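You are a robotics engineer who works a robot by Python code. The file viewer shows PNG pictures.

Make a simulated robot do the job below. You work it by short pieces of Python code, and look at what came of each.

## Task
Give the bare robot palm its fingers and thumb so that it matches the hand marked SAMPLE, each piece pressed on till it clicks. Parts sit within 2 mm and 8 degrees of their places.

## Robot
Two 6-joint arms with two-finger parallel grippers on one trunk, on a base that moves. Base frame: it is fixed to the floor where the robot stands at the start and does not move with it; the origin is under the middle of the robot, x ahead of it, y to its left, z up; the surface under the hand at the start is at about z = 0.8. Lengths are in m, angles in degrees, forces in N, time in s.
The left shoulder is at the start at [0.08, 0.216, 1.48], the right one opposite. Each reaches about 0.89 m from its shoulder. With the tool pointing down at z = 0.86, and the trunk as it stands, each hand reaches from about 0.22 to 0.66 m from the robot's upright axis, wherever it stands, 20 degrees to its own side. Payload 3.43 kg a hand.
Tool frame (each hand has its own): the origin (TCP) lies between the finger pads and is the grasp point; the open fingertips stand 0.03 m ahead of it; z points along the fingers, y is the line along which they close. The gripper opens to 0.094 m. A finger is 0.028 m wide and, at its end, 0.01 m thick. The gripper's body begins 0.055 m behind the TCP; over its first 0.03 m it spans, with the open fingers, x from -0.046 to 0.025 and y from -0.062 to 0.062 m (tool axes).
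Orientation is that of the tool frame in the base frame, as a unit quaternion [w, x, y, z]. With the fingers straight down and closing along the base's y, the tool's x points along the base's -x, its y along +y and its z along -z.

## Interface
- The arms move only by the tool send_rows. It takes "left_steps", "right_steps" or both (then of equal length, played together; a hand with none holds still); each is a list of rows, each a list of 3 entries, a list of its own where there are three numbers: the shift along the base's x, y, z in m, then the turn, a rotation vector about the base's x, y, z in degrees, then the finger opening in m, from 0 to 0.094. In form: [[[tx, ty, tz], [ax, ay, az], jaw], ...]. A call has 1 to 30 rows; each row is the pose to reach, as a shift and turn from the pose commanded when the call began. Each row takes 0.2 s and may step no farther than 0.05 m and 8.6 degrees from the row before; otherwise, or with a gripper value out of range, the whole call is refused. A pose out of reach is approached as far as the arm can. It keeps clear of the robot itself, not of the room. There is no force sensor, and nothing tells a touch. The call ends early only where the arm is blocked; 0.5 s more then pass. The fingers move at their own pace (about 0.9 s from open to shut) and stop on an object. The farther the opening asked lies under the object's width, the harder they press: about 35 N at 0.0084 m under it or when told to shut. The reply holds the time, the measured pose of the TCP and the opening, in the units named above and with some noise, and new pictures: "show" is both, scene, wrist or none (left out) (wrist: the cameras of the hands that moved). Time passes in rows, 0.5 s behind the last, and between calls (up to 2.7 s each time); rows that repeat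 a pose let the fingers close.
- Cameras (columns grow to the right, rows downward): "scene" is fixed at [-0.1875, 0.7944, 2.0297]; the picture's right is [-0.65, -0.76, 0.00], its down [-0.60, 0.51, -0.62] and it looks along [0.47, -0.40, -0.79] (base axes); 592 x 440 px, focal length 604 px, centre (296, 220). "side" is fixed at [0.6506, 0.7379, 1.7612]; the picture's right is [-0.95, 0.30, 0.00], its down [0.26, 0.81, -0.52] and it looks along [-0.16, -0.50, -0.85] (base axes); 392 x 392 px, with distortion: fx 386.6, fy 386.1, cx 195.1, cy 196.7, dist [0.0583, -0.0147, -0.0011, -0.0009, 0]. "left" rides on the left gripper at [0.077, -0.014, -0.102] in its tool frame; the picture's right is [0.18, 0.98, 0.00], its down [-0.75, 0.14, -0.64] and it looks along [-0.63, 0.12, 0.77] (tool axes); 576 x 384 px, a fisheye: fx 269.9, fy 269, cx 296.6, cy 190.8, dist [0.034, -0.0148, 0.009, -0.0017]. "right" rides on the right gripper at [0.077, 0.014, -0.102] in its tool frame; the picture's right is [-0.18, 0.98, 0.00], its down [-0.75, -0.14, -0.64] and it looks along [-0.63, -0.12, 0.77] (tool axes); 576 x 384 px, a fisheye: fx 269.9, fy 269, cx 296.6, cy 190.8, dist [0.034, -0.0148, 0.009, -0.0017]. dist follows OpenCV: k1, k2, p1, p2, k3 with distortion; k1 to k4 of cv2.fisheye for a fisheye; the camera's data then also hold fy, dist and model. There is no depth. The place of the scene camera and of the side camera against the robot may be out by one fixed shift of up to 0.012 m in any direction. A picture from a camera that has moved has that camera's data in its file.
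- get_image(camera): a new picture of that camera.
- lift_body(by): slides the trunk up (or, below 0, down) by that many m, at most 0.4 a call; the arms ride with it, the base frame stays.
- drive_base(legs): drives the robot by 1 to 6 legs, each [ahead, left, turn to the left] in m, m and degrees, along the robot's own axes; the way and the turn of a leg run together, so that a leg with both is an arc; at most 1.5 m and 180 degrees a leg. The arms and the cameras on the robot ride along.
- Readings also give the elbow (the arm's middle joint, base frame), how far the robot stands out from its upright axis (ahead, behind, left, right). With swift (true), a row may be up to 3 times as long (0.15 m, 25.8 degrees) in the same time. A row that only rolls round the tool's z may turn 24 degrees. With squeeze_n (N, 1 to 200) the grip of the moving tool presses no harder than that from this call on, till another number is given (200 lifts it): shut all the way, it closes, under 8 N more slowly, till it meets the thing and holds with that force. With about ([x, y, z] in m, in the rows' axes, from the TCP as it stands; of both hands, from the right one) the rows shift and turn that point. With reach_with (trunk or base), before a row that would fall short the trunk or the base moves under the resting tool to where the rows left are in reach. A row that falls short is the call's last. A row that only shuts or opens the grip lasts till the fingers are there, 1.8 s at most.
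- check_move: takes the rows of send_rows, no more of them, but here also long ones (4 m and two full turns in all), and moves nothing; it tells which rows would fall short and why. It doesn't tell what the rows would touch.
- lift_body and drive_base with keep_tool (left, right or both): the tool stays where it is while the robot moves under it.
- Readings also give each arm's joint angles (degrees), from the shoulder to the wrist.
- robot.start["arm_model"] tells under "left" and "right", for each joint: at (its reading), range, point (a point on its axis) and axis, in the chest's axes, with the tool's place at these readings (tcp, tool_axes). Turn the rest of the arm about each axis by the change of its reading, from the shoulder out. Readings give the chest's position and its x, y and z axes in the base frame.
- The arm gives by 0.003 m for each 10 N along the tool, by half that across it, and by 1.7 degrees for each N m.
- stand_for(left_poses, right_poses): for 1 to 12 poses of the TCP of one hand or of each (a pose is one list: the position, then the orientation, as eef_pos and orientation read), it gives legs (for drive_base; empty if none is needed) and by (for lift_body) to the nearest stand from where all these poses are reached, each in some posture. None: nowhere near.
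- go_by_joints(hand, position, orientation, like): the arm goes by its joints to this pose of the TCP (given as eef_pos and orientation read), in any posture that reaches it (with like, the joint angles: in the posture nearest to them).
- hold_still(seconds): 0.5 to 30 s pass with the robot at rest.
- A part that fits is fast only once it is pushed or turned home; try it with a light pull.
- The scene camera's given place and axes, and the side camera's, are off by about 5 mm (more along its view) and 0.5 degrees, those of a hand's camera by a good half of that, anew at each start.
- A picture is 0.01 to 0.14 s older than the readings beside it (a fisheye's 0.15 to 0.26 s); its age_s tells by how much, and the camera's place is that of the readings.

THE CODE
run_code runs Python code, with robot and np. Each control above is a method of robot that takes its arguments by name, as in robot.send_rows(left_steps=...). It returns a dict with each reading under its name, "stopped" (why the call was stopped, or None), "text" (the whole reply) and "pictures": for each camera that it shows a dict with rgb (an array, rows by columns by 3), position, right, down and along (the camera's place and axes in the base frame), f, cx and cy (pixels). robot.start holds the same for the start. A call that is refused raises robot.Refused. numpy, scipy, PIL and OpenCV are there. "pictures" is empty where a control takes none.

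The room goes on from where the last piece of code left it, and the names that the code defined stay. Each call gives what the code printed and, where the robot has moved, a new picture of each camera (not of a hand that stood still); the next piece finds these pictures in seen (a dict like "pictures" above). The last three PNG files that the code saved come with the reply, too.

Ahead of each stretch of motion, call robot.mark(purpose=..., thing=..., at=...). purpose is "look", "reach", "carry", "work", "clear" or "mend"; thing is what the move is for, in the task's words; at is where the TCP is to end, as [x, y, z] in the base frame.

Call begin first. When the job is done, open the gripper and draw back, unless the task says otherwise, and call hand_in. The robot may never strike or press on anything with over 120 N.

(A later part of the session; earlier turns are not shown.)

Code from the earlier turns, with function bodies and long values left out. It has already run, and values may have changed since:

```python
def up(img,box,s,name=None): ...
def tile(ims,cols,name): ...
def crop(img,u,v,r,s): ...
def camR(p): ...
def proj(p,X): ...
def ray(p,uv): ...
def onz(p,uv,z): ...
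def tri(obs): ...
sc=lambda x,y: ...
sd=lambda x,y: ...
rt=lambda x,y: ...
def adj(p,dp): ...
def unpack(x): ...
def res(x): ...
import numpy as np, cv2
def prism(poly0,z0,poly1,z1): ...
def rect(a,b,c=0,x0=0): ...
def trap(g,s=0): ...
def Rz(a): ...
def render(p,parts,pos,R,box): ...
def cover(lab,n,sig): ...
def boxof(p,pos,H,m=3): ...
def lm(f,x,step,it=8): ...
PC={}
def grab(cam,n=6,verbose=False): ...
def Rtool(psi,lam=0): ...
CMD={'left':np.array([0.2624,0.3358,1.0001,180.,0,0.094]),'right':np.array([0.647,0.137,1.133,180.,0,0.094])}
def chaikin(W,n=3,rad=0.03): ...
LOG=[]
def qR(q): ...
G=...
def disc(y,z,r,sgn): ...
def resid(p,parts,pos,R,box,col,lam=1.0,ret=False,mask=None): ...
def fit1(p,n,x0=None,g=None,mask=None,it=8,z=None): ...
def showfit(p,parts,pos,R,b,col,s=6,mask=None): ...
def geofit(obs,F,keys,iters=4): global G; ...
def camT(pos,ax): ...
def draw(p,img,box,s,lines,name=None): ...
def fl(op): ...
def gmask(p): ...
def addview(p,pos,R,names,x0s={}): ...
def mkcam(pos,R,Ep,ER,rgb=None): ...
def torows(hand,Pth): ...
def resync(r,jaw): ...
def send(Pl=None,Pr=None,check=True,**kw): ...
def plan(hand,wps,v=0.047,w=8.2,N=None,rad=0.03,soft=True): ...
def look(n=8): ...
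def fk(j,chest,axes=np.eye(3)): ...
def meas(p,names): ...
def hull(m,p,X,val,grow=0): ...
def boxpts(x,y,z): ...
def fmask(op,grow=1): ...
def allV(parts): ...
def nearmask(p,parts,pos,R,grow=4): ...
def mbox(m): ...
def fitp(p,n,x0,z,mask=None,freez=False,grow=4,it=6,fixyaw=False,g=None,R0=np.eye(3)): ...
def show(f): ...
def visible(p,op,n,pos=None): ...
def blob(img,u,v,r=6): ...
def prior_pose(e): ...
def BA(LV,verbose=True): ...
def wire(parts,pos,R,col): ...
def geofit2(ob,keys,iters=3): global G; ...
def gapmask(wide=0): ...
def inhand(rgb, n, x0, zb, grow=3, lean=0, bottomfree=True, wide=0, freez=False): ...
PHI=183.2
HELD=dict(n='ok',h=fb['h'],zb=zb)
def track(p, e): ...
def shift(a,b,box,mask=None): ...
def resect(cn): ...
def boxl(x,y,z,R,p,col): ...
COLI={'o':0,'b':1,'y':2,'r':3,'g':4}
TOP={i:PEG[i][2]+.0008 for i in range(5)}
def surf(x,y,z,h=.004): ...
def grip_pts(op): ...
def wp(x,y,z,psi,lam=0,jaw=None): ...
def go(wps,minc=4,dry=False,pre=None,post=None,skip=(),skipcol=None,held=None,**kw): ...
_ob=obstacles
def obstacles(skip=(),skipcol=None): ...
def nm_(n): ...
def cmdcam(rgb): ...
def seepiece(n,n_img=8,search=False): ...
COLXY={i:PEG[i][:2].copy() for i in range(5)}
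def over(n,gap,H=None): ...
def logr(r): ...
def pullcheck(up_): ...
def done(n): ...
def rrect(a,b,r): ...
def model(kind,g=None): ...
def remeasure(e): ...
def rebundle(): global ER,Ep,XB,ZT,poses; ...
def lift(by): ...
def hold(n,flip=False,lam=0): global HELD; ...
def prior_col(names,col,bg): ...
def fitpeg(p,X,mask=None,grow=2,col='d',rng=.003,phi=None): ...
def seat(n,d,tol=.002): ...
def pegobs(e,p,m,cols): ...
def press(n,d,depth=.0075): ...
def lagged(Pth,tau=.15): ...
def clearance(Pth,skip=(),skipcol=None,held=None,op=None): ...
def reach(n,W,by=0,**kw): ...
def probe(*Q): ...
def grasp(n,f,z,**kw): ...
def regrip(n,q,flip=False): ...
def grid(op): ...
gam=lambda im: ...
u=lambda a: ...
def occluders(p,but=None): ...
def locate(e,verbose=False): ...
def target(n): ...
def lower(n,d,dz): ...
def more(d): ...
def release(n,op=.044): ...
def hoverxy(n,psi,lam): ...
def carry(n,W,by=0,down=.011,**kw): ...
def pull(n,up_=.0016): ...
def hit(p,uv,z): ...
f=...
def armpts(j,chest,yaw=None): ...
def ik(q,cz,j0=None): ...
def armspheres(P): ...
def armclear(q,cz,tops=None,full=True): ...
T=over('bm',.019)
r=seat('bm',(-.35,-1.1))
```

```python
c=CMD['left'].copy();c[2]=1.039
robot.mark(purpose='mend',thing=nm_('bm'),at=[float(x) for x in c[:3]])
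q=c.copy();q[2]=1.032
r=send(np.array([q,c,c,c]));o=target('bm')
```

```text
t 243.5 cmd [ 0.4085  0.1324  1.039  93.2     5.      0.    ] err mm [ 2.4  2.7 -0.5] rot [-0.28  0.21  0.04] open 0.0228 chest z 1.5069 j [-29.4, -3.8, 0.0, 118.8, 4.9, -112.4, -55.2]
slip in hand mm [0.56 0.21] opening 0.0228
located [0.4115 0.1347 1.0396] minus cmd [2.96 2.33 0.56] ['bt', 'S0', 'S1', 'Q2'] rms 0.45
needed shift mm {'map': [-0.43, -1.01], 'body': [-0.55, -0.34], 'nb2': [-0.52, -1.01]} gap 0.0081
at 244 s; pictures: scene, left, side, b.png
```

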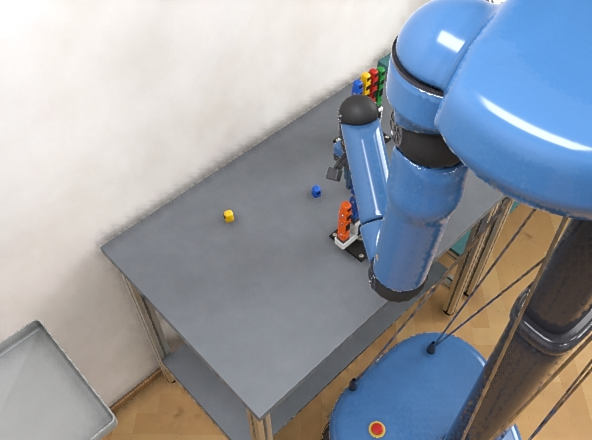

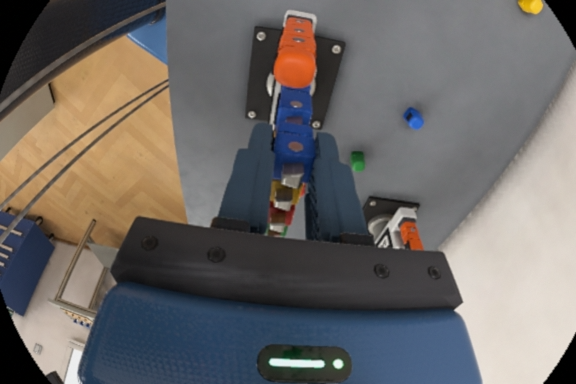

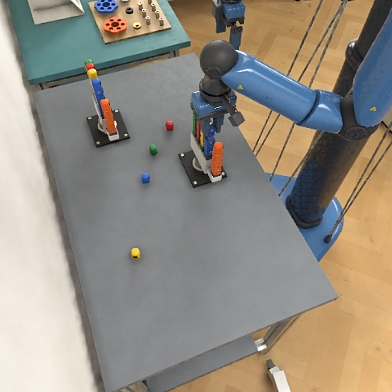

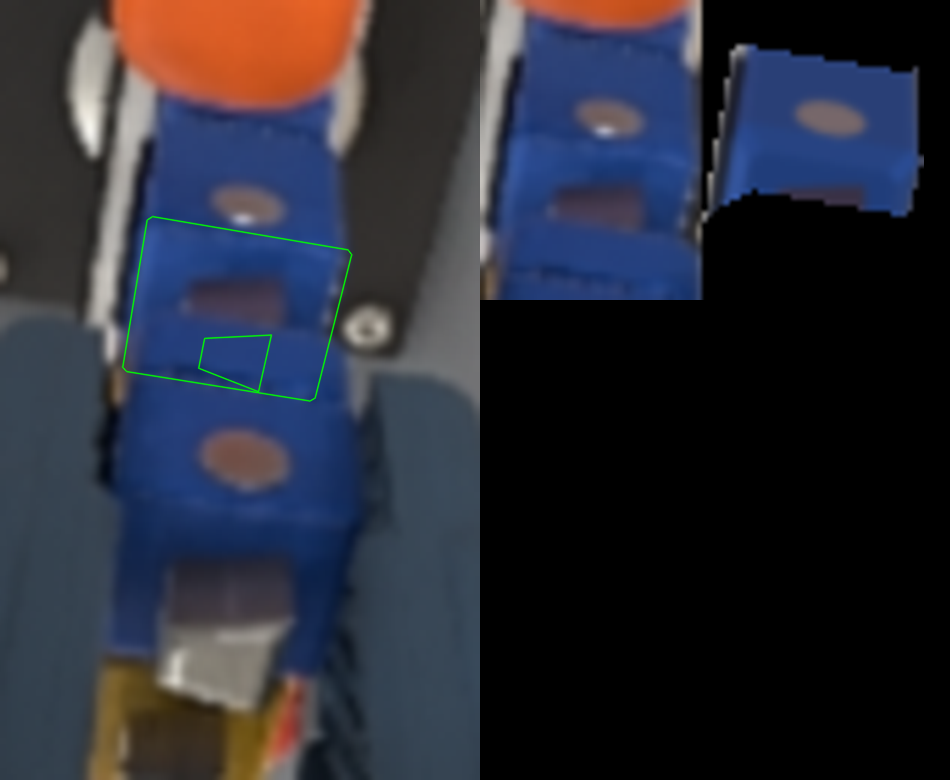

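```python
r=press('bm',(-.5,-.3),depth=.0085)
if not r['stopped'] and abs(HELD['seat'][2]-(TOP[1]-G['hp']))<.002: pull('bm',.0014)
```

```text
clearance {'col2': 2.9, 'peg2': 9.1, 'col0': 17.7, 'col3': 31.7}
t 244.8 cmd [ 0.4081  0.1317  1.0128 93.2     5.      0.    ] err mm [2.6 2.8 9.1] rot [-0.19 -0.03  0.05] open 0.0228 chest z 1.5083 j [-29.5, -4.5, 0.0, 116.1, 4.6, -108.7, -55.5]
located [0.4101 0.1341 1.0218] minus cmd [2.05 2.4  8.97] ['bt', 'S0', 'S1'] rms 0.18
slip in hand [0.8  0.19] underside at [0.4111 0.1319 0.9801] expected z 0.9802 force ~ 28.0
t 245.9 cmd [ 0.408   0.1321  1.023  93.2     5.      0.    ] err mm [ 3.5  1.9 -0.9] rot [-0.28  0.38  0.03] open 0.0228 chest z 1.5076 j [-29.5, -4.6, 0.0, 116.4, 4.8, -109.2, -55.5]
located [0.4114 0.1343 1.0223] minus cmd [ 3.34  2.18 -0.69] ['bt', 'S0', 'S1'] rms 0.21
hand rose mm 0.53 of 1.4  picture shift below/held [0.15 0.07] [0.01 0.02]
fk rise 0.4 reading rise 0.2
at 246 s; pictures: scene, left, side, a.png
```

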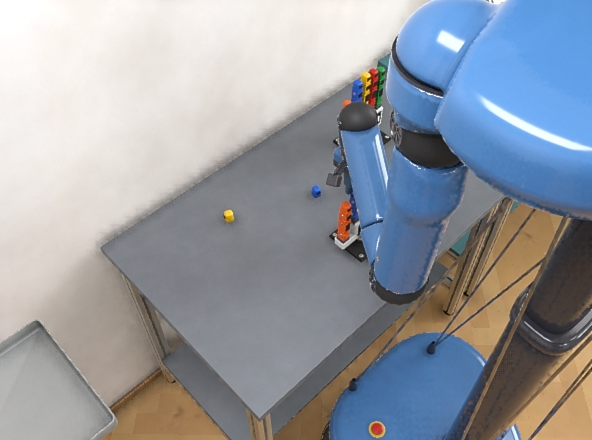

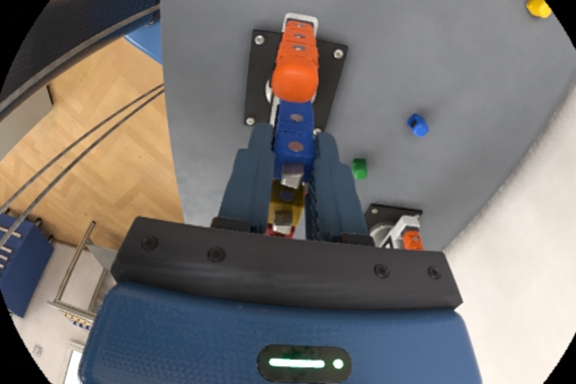

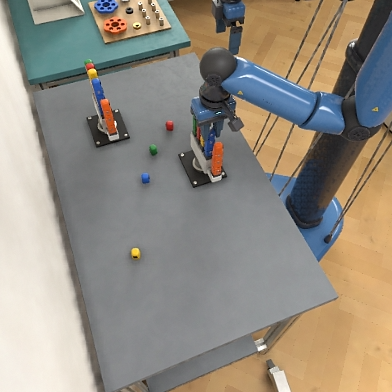

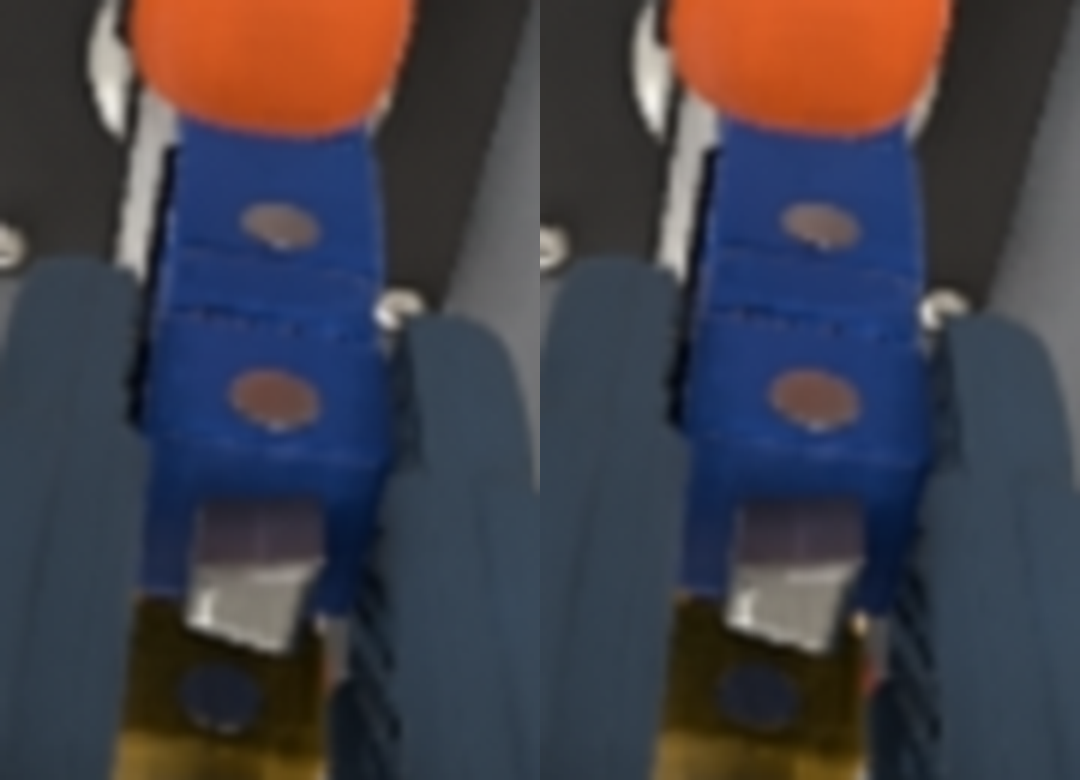

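```python
t2=dict(TOP);t2[1]=1.0198
for i,sg in((4,1),(3,1),(2,-1),(1,1)):
    for lam in(6,8,10,12,14):
        psi=93.2 if sg>0 else 273.2
        out=[]
        for gap in(.022,.016,.010):
            q=np.array(wp(COLXY[i][0],COLXY[i][1]+.02*np.sin(np.radians(lam)),t2[i]+gap+.0365,psi,sg*lam));out.append(round(ik(q,1.5075)[0][5],1))
        print(i,lam,[float(x) for x in out])
for cz in(1.49,1.5,1.5075):
    for lam in(8,10): print(cz,lam,armclear(wp(*hoverxy('gt',197,lam),.836,197,lam),cz,t2))
```

```text
4 6 [-115.4, -114.3, -113.2]
4 8 [-114.0, -113.0, -111.9]
4 10 [-112.7, -111.6, -110.5]
4 12 [-111.3, -110.2, -109.1]
4 14 [-109.9, -108.8, -107.7]
3 6 [-118.0, -116.9, -115.8]
3 8 [-116.7, -115.6, -114.5]
3 10 [-115.4, -114.3, -113.2]
3 12 [-114.1, -113.0, -111.9]
3 14 [-112.7, -111.6, -110.5]
2 6 [-119.6, -118.5, -117.4]
2 8 [-118.4, -117.2, -116.1]
2 10 [-117.1, -116.0, -114.9]
2 12 [-115.9, -114.7, -113.6]
2 14 [-114.6, -113.4, -112.3]
1 6 [-118.8, -117.7, -116.5]
1 8 [-117.7, -116.5, -115.4]
1 10 [-116.5, -115.4, -114.2]
1 12 [-115.3, -114.2, -113.1]
1 14 [-114.2, -113.0, -111.9]
1.49 8 ({3: 28, 4: 30, 2: 36}, [-41.0, 33.0, 0.0, 33.0, -8.0, -61.0, 61.0], 0.0)
1.49 10 ({3: 24, 4: 25, 2: 34}, [-42.0, 31.0, 0.0, 35.0, -10.0, -61.0, 63.0], 0.0)
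1.5 8 ({3: 37, 4: 37, 2: 47}, [-41.0, 36.0, 0.0, 25.0, -8.0, -56.0, 62.0], 0.0)
1.5 10 ({4: 31, 3: 32, 2: 43}, [-42.0, 34.0, 0.0, 28.0, -10.0, -57.0, 64.0], 0.0)
1.5075 8 ({4: 46, 3: 49, 2: 60}, [-41.0, 41.0, 0.0, 12.0, -9.0, -49.0, 64.0], 0.06)
1.5075 10 ({4: 38, 3: 41, 2: 53}, [-42.0, 38.0, 0.0, 19.0, -11.0, -52.0, 65.0], 0.0)
at 246 s; pictures: none, as the robot has not moved
```

```python
def dry(W,tops={},jaw=None,cz=1.5075,skip=(),held=None,start=None,**kw):
    sv=CMD['left'].copy();svT=dict(TOP)
    try:
        TOP.update(tops)
        if jaw is not None:CMD['left'][5]=jaw
        if start is not None:CMD['left']=np.array(start,float)
        P_=plan('left',W,**kw);cl=clearance(P_,skip=skip,held=held)
        A=[armclear(q,cz) for q in P_]
        print('rows',len(P_),cl,'arm',min(min(a[0].values()) for a in A),'j5 min',min(ik(q,cz)[0][5] for q in P_).round(1),'j4 min',min(a[1][3] for a in A))
    finally:
        CMD['left']=sv;TOP.update(svT)
    if start is None and abs(cz-LOG[-1]['chest'][2])<.01:print(robot.check_move(left_steps=torows('left',P_[:30]))['text'][:200])
    return P_
h=hoverxy('gt',197,10)
W=[wp(.408,.165,1.046,93.2,11,.044),wp(.47,.165,1.048,102,10,.044),wp(.55,.09,1.02,150,10,.044),wp(*(h+[.003,.003]),.96,192,10,.044),wp(*h,.885,197,10,.044)]
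P_=dry(W+[wp(*h,.835,197,10,.044)],{1:1.0198},.044,skip=['gt'],rad=.02)
```

```text
rows 19 {'peg1': 0.3, 'col1': 2.5, 'col2': 7.3, 'col0': 8.5} arm 38 j5 min -110.7 j4 min 16.0
every row is in reach
at 246 s; pictures: scene, side
```

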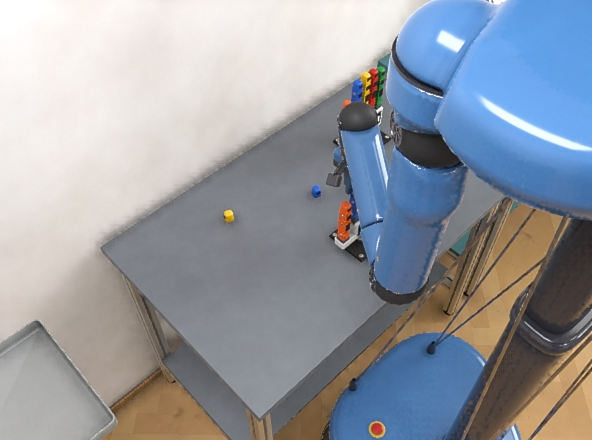

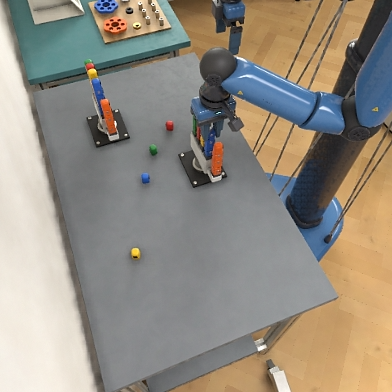

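```python
W=[wp(.407,.175,1.060,93.2,12,.044),wp(.47,.172,1.058,102,11,.044),wp(.55,.09,1.02,150,10,.044),wp(*(h+[.003,.003]),.96,192,10,.044),wp(*h,.885,197,10,.044)]
P_=dry(W+[wp(*h,.835,197,10,.044)],{1:1.0198},.044,skip=['gt'],rad=.02)
```

```text
rows 19 {'col1': 5.9, 'col2': 7.3, 'peg1': 10.5, 'col0': 11.0} arm 38 j5 min -112.7 j4 min 16.0
every row is in reach
at 246 s; pictures: scene, side
```

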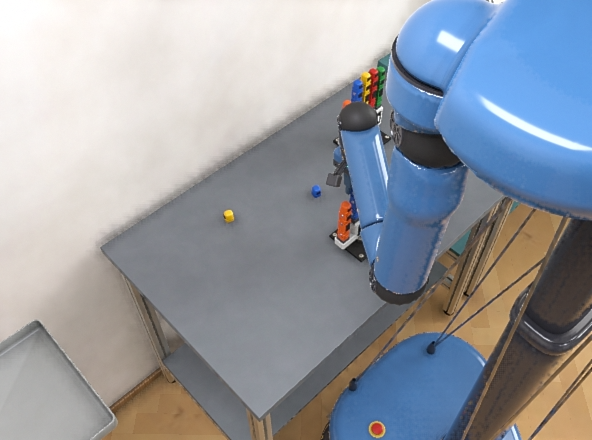

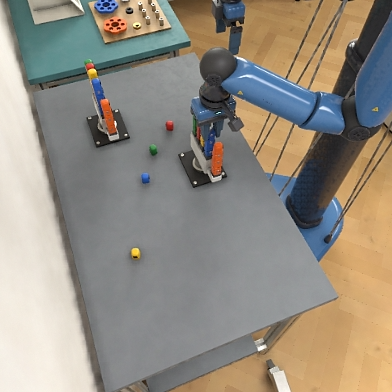

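```python
done('bm');release('bm')
f=reach('gt',W,rad=.02)
```

```text
column 1 top 1.0197 [('bk', False, array([0.4114, 0.1319])), ('bl', True, array([0.412 , 0.1314])), ('bm', False, array([0.4111, 0.1319]))]
t 246.8 cmd [ 0.408   0.1321  1.0211 93.2     5.      0.044 ] err mm [3.9 1.8 1. ] rot [-0.28  0.38  0.03] open 0.044 chest z 1.5077 j [-29.5, -4.5, 0.0, 116.3, 4.8, -109.2, -55.5]
free offset [3.56 2.15 1.3 ] ['bt', 'S0', 'S1'] -> the pull was mm 1.99
rows 18 clearance {'col1': 5.9, 'col2': 7.2, 'peg1': 10.2, 'col0': 10.2}
t 250.8 cmd [  0.5396  -0.01     0.885  197.      10.       0.044 ] err mm [3.1 2.5 0.8] rot [-0.08  0.02 -0.27] open 0.044 chest z 1.5076 j [-41.2, 27.0, 0.0, 48.8, -8.9, -70.7, 60.6]
gt seen at [  0.541   -0.011  284.6033] map [  0.5429  -0.009  287.    ] rms 6.4
at 251 s; pictures: scene, left, side, a.png
```

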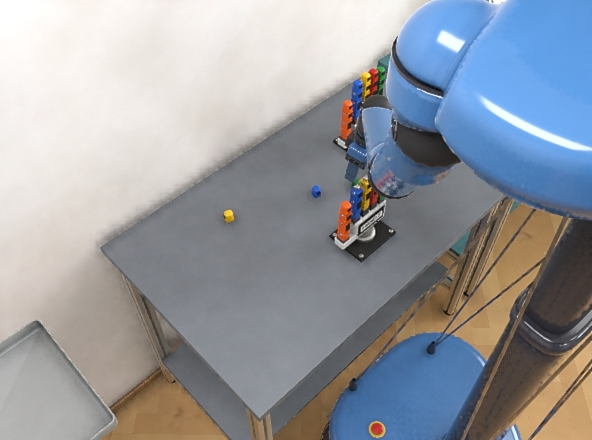

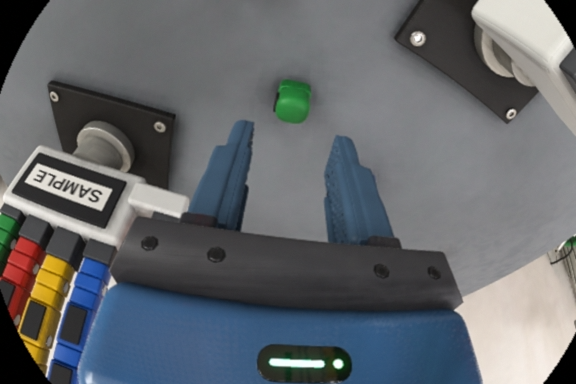

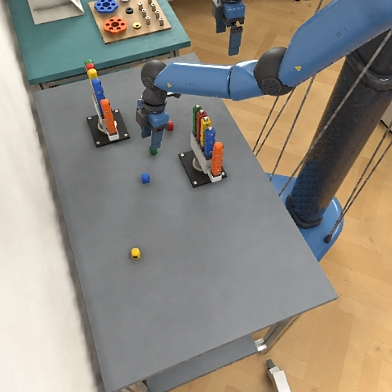

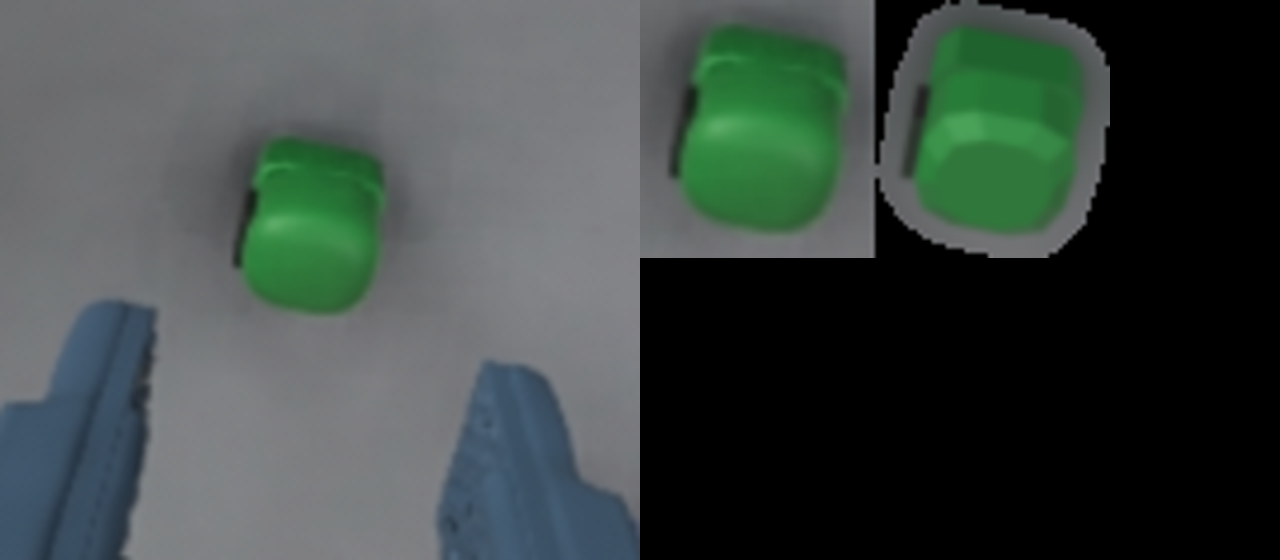

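```python
r=grasp('gt',f,.8358,flip=False,lam=10)
if not r['stopped']:
    hold('gt',flip=False,lam=10);HELD['x0']=HELD['x']
    T=over('gt',.022);print(T)
```

```text
rows 5 clearance {'sample': 38.4, 'palm': 53.8, 'col4': 57.4, 'rt': 61.3}
t 253.0 cmd [  0.5378  -0.0126   0.8358 194.6033  10.       0.    ] err mm [ 3.9  1.8 -0.8] rot [0.08 0.18 0.06] open 0.0223 chest z 1.5076 j [-41.5, 37.6, 0.0, 19.1, -10.6, -51.7, 62.4]
located [ 0.5416 -0.0074  0.8338] minus cmd [ 3.71  5.15 -1.99] ['S1', 'S3'] rms 1.74
zb cmd/located 0.0356 0.034 in hand [  3.6177   0.214  -35.0797] free z [  1.1526  -0.1539 -32.7229] inner [  3.1523  -0.8417 -35.0797] rms 8.2 opening 0.0223
[np.float64(0.4162375851697086), np.float64(0.04792863322855562), np.float64(1.0707832933668326), 93.19999999999999, 10, 0]
at 253 s; pictures: scene, left, side, a.png
```

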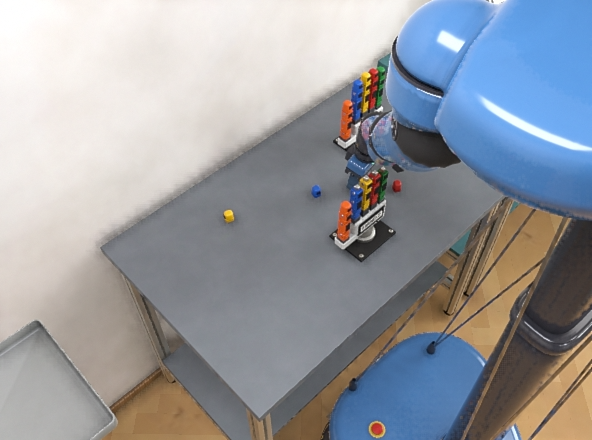

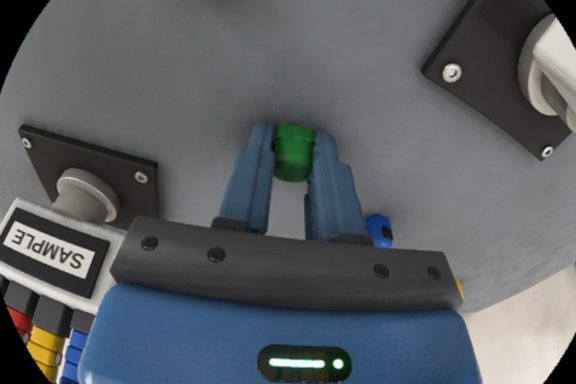

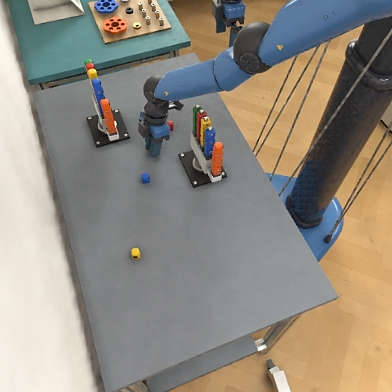

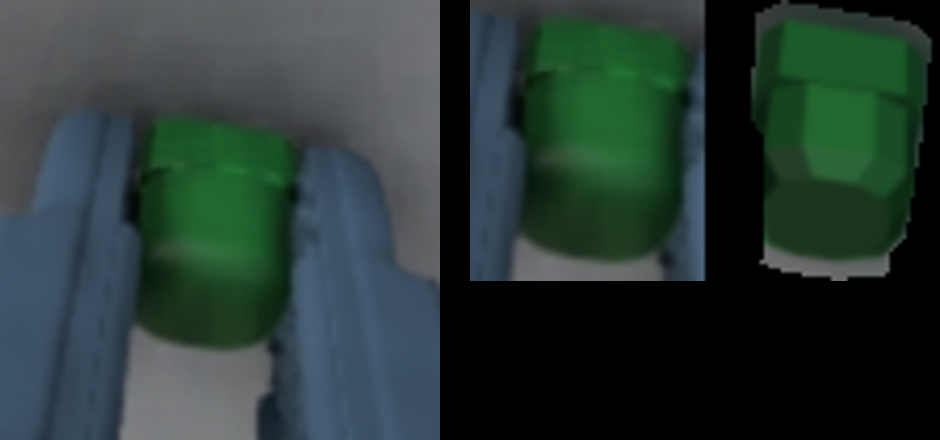

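```python
HELD['h']=Rtool(180,10).T@np.array([.0036,.0005,-HELD['zb']])
T=over('gt',.021);T[0]-=.002;T[1]-=.001
W=[wp(.545,-.008,.95,180,10),wp(.505,.03,1.055,120,10),wp(.455,.046,T[2],96,10),T]
P_=dry(W,held=HELD,rad=.03,soft=False)
cl=clearance(P_,held=HELD)
if min(cl.values())>6: o=carry('gt',W,down=.011,rad=.03)
```

```text
rows 15 {'peg3': 18.8, 'peg4': 20.3, 'col3': 23.9, 'col4': 29.8} arm 39 j5 min -112.2 j4 min 36.0
every row is in reach
rows 18 clearance {'peg4': 10.0, 'peg3': 13.6, 'col3': 14.7, 'col4': 20.0}
t 256.9 cmd [ 0.414   0.0469  1.0588 93.2    10.      0.    ] err mm [ 1.6  1.8 -0.9] rot [ 0.33  0.2  -0.12] open 0.0222 chest z 1.5076 j [-38.9, 3.7, 0.0, 113.6, 7.8, -110.8, -44.8]
slip in hand mm [-2.05  0.42] opening 0.0222
located [0.4166 0.049  1.0584] minus cmd [ 2.61  2.08 -0.4 ] ['bt', 'S2', 'Q2', 'Q3'] rms 0.4
needed shift mm {'map': [-0.49, -1.27], 'body': [-0.67, -1.19], 'nb2': [-0.54, -1.31], 'nb3': [-0.48, -1.07]} gap 0.0096
at 257 s; pictures: scene, left, side, b.png
```

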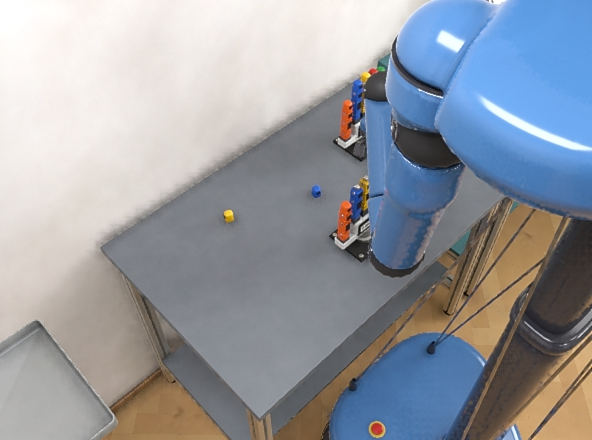

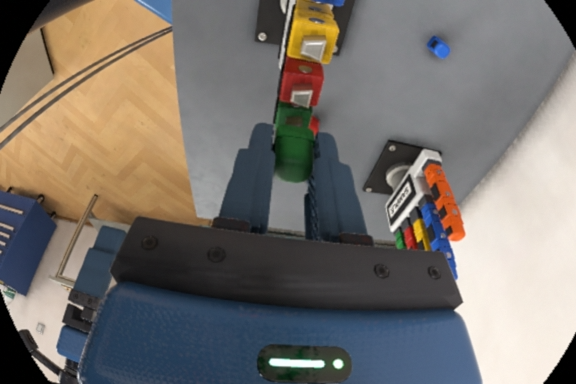

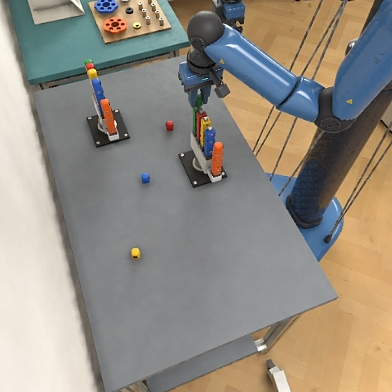

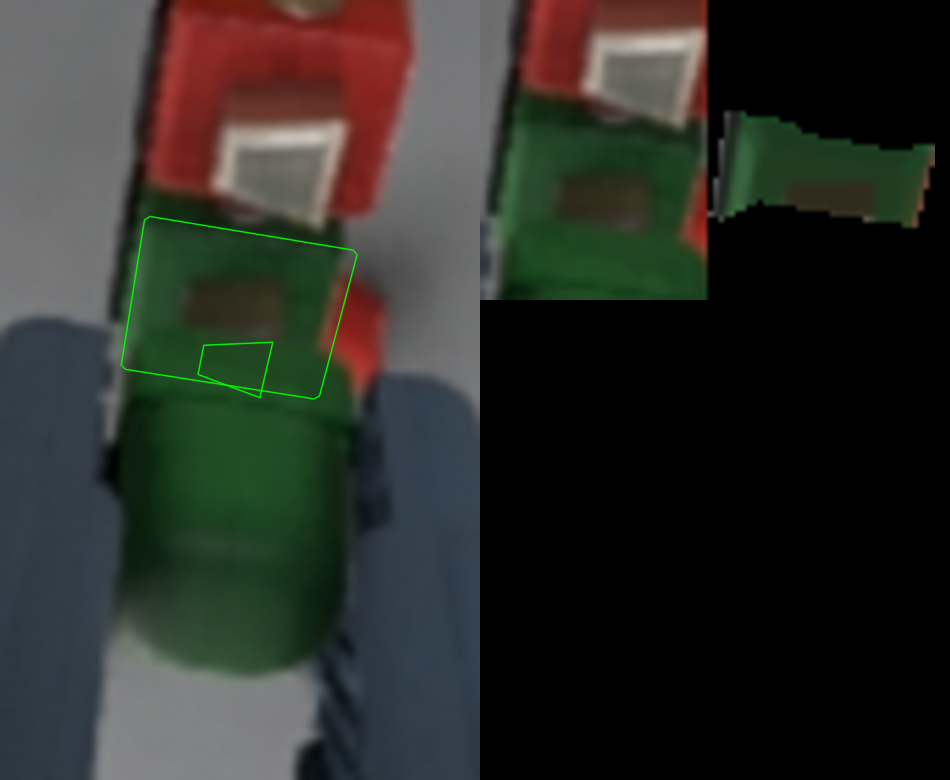

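```python
def seat(n,d,tol=.002,depth=.008,up_=.0014):
    r=press(n,d,depth);i=COLI[n[0]]
    if r['stopped'] or abs(HELD['seat'][2]-(TOP[i]-G['hp']))>tol:
        print('NOT AT SEAT');up(LOG[-1]['img']['rgb'],(250,80,340,210),6,'a.png');return
    pull(n,up_)
r=seat('gt',(-.55,-1.2))
```

```text
clearance {'col3': 7.5, 'peg3': 10.7, 'col2': 35.1, 'peg2': 37.9}
t 258.2 cmd [ 0.4134  0.045   1.0316 93.2    10.      0.    ] err mm [1.9 2.8 8.1] rot [ 0.02 -0.3  -0.08] open 0.0222 chest z 1.5068 j [-39.0, 2.7, 0.0, 111.0, 7.5, -106.6, -45.2]
located [0.4159 0.0472 1.0391] minus cmd [2.42 2.19 7.48] ['bt', 'S2', 'Q2', 'Q3'] rms 0.44
slip in hand [-0.81  1.71] underside at [0.4167 0.0436 1.004 ] expected z 1.0041 force ~ 26.3
t 259.2 cmd [ 0.4134  0.0458  1.0408 93.2    10.      0.    ] err mm [ 2.4  2.2 -1.1] rot [ 0.02 -0.12  0.07] open 0.0222 chest z 1.507 j [-39.1, 2.5, 0.0, 111.4, 7.6, -106.9, -45.1]
located [0.4157 0.0476 1.039 ] minus cmd [ 2.35  1.75 -1.76] ['bt', 'S2', 'Q2', 'Q3'] rms 0.43
hand rose mm -0.06 of 1.4  picture shift below/held [0.09 0.67] [0.01 0.01]
fk rise 1.1 reading rise 0.0
at 259 s; pictures: scene, left, side, a.png
```

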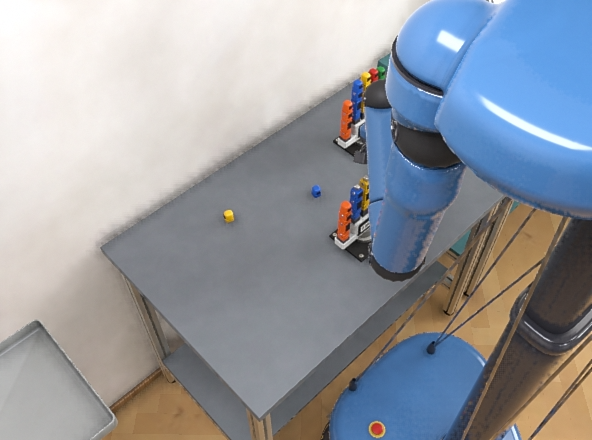

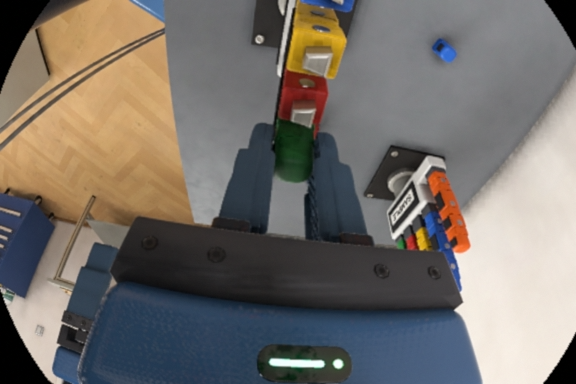

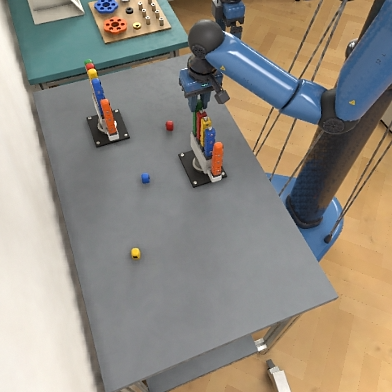

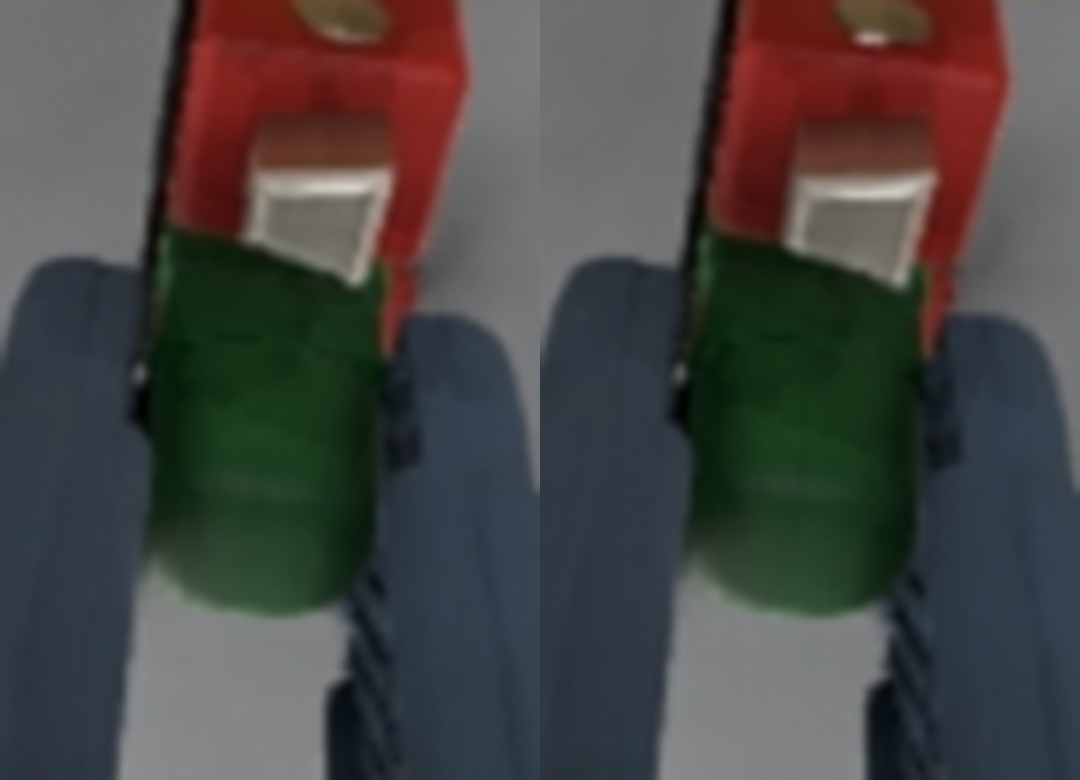

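```python
print(CMD['right'])
_obs2=obstacles
def obstacles(skip=(),skipcol=None):
    O=_ob(skip,skipcol);O['sample']=(np.array([.657,-.134,.92]),PHI,np.array([.025,.088,.125]))
    c=CMD['right'];O['right']=(np.array([c[0]-.02,c[1],c[2]+.11]),0,np.array([.075,.07,.145]));return O
h=hoverxy('rt',242,12);by=-.06
W=[wp(.4145,.005,1.046,93.2,10,.044),wp(.48,-.03,1.03,135,10,.044),wp(.50,-.07,.98,195,11,.044),wp(*h,.885-by,242,12,.044)]
P_=dry(W+[wp(*h,.835-by,242,12,.044)],{4:1.03},.044,skip=['rt'],rad=.02)
t2=dict(TOP);t2[4]=1.03
print(armclear(wp(*h,.8358,242,12),1.4475,t2))
```

```text
[  0.264  -0.148   1.063 180.      0.      0.094]
rows 23 {'col4': 5.8, 'col3': 11.8, 'peg4': 13.3, 'peg3': 18.7} arm 100 j5 min -106.8 j4 min 29.0
every row is in reach
({4: 55, 3: 77, 2: 91}, [-55.0, 39.0, 0.0, 29.0, -11.0, -74.0, 121.0], 0.0)
at 259 s; pictures: scene, side
```

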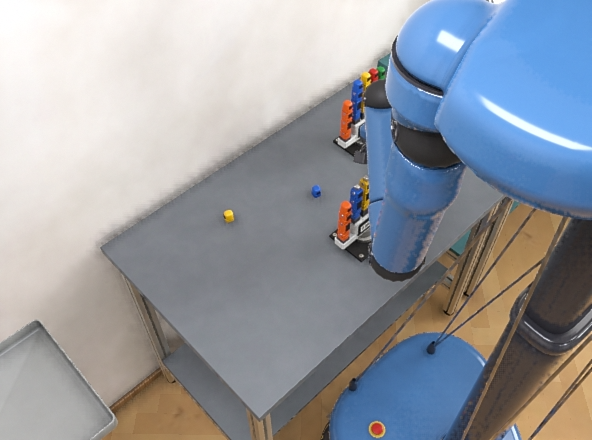

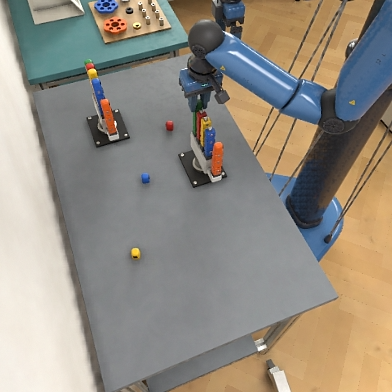

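```python
pr=grab('right',10);pd=grab('side',10)
ims=[]
for p in (pr,pd):
    uv=proj(p,np.r_[PC['rt'][:2],.813])[0];u,v=int(uv[0]),int(uv[1]);print(uv,p['position'],p['right'])
    ims.append(up(p['rgb'],(u-22,v-22,u+22,v+22),12))
tile(ims,2,'a.png')
```

```text
[355.7705 177.7166] [ 0.1874 -0.135   1.1643] [ 0.1853  0.9827 -0.0019]
[171.6962 126.9841] [0.6506 0.7379 1.7612] [-0.9529  0.3033  0.    ]
at 259 s; pictures: a.png
```

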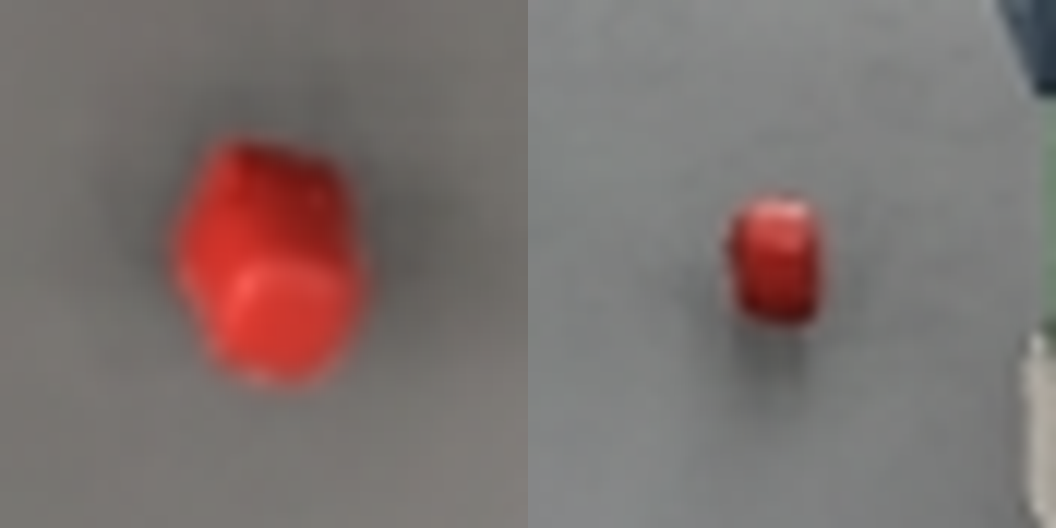

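```python
done('gt');release('gt')
f=reach('rt',W,by=by,rad=.02)
```

```text
column 4 top 1.03 [('gk', False, array([0.4166, 0.0443])), ('gl', False, array([0.4167, 0.0445])), ('gm', False, array([0.4163, 0.0449])), ('gt', False, array([0.4167, 0.0436]))]
t 259.9 cmd [ 0.4134  0.0457  1.0389 93.2    10.      0.044 ] err mm [2.4 2.4 0.8] rot [ 0.02 -0.12  0.07] open 0.0443 chest z 1.5075 j [-39.0, 2.6, 0.0, 111.2, 7.6, -106.9, -45.1]
free offset [2.94 1.77 0.66] ['bt', 'S2'] -> the pull was mm 2.42
rows 22 clearance {'col4': 5.8, 'col3': 11.5, 'peg3': 18.5, 'col2': 37.7}
t 264.5 cmd [  0.4647  -0.0924   0.945  242.      12.       0.044 ] err mm [ 2.5 -0.5  0.1] rot [ 0.03 -0.41 -0.35] open 0.0443 chest z 1.5074 j [-54.6, 32.6, 0.0, 50.2, -11.0, -88.1, 117.3]
t 265.8 lift -0.06 err [3.3 0.5 0.6] chest 1.4487 [-0.779, 0.061]
rt seen at [  0.4636  -0.0889 333.6373] map [  0.4666  -0.0887 332.    ] rms 7.0
at 266 s; pictures: scene, right, left, side, a.png
```

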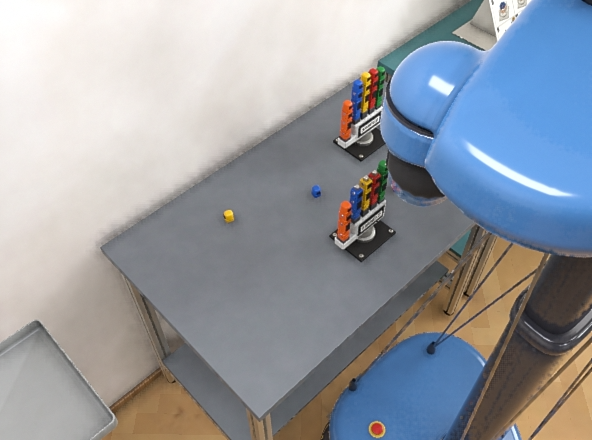

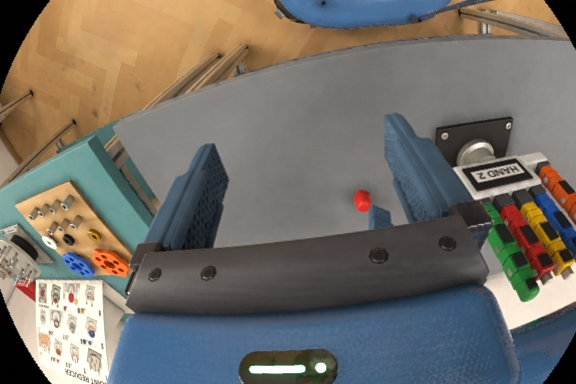

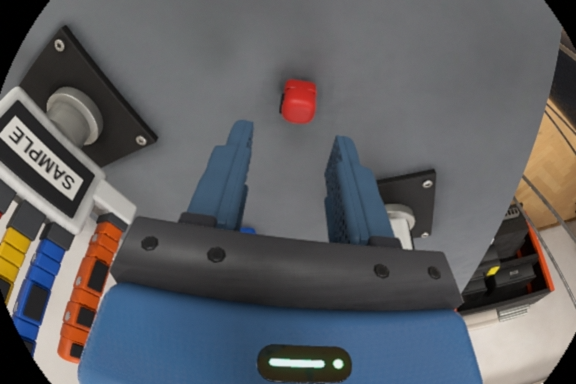

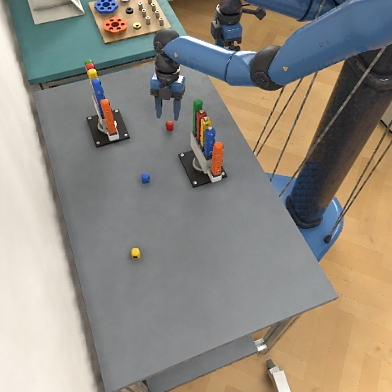

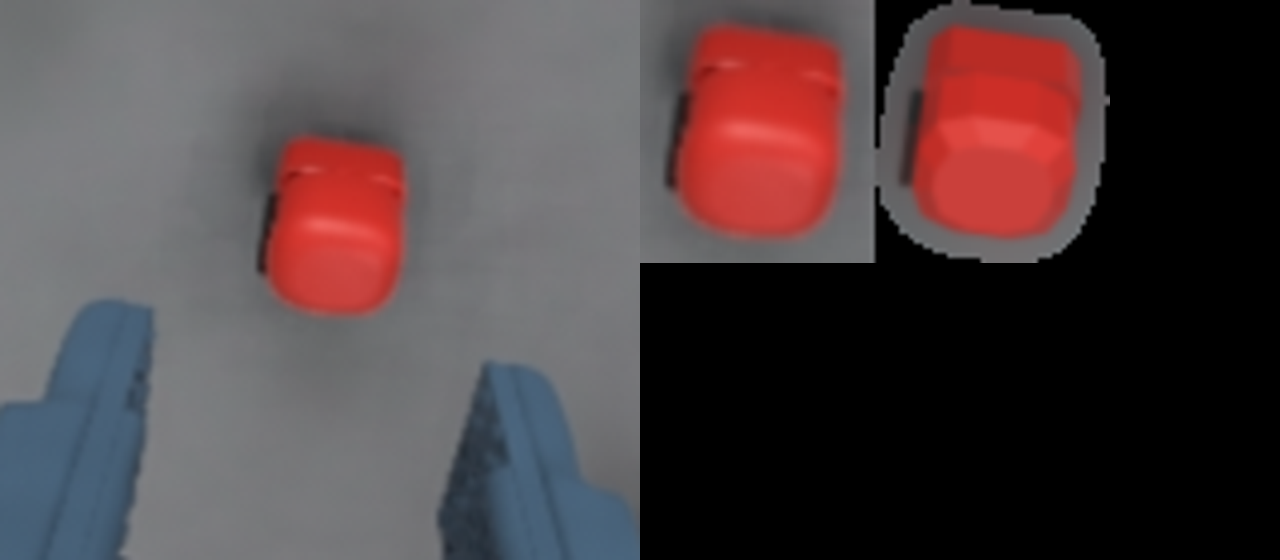

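```python
r=grasp('rt',f,.8355,flip=False,lam=12)
if not r['stopped']:
    hold('rt',flip=False,lam=12);HELD['x0']=HELD['x']
    T=over('rt',.020);print(T,ik(np.array(T),1.5075)[0][5])
```

```text
rows 5 clearance {'palm': 66.3, 'col4': 73.6, 'sample': 102.9, 'col3': 103.0}
t 268.1 cmd [  0.4624  -0.0929   0.8355 243.6373  12.       0.    ] err mm [3.9 2.  0.3] rot [-0.05  0.09 -0.18] open 0.0224 chest z 1.4487 j [-54.6, 38.9, 0.0, 29.2, -11.0, -74.0, 121.7]
located [ 0.4653 -0.0919  0.8356] minus cmd [2.93 1.08 0.14] ['S2'] rms 0.28
zb cmd/located 0.0353 0.0358 in hand [  4.5324   0.442  -35.419 ] free z [  4.2085   0.5038 -35.0677] inner [  4.3302   0.521  -35.419 ] rms 9.0 opening 0.0224
[np.float64(0.41422986586060445), np.float64(0.07800061884641409), np.float64(1.0786114643681597), 93.19999999999999, 12, 0] -113.51203554373221
at 268 s; pictures: scene, left, side, a.png
```

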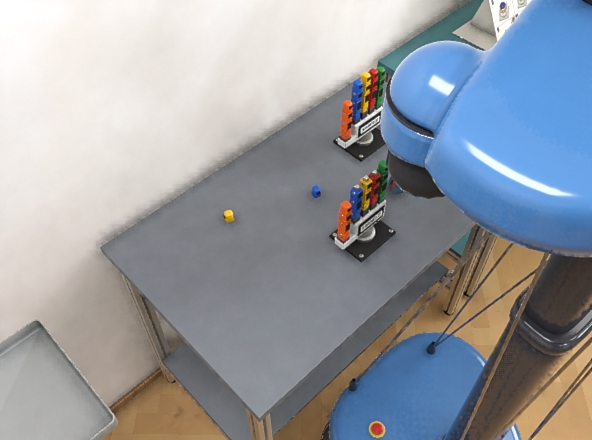

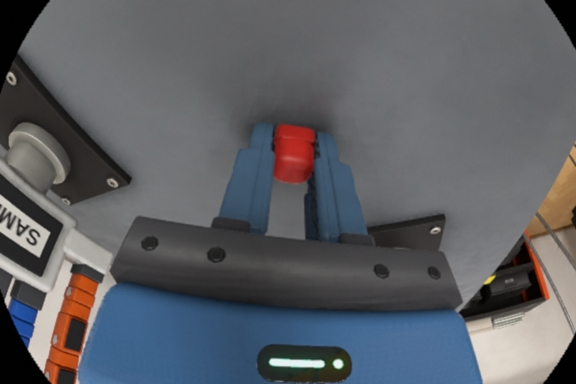

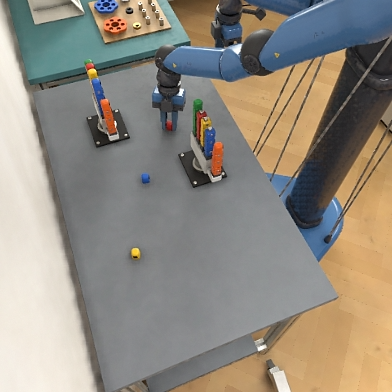

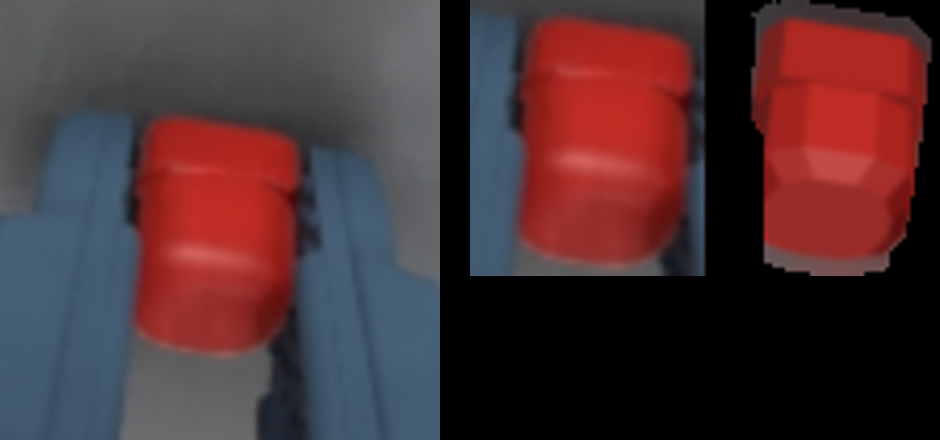

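```python
T=over('rt',.020);T[0]-=.0025;T[1]-=.0015
W=[wp(.505,-.055,.99,200,12),wp(.51,.035,1.068,128,12),wp(.455,.073,T[2],96,12),T]
st=CMD['left']+[0,0,.06,0,0,0]
CMD['right'][2]+=.06
P_=dry(W,held=HELD,rad=.03,soft=False,start=st)
CMD['right'][2]-=.06
if min(ik(q,1.5075)[0][5] for q in P_)>-114.8: o=carry('rt',W,by=.06,down=.010,rad=.03)
```

```text
rows 21 {'col4': 12.8, 'peg3': 19.7, 'peg2': 21.6, 'col2': 27.7} arm 95 j5 min -113.5 j4 min 35.0
t 269.4 lift 0.06 err [2.7 1.2 0.7] chest 1.5086 [-0.839, 0.001]
rows 24 clearance {'col4': 8.5, 'peg3': 10.0, 'peg2': 15.9, 'col2': 18.8}
t 274.5 cmd [ 0.4117  0.0765  1.0686 93.2    12.      0.    ] err mm [ 3.9  1.7 -0.3] rot [0.06 0.1  0.05] open 0.0223 chest z 1.5063 j [-34.2, 0.5, 0.0, 118.8, 10.3, -111.9, -48.1]
slip in hand mm [-1.31  0.87] opening 0.0223
located [0.4144 0.078  1.0681] minus cmd [ 2.63  1.48 -0.53] ['bt', 'S2', 'Q1', 'Q2'] rms 0.89
needed shift mm {'map': [-0.07, -0.08], 'body': [-0.05, -1.24], 'nb1': [0.06, -0.04], 'nb2': [-0.16, -0.03]} gap 0.0095
at 274 s; pictures: scene, right, left, side, b.png
```

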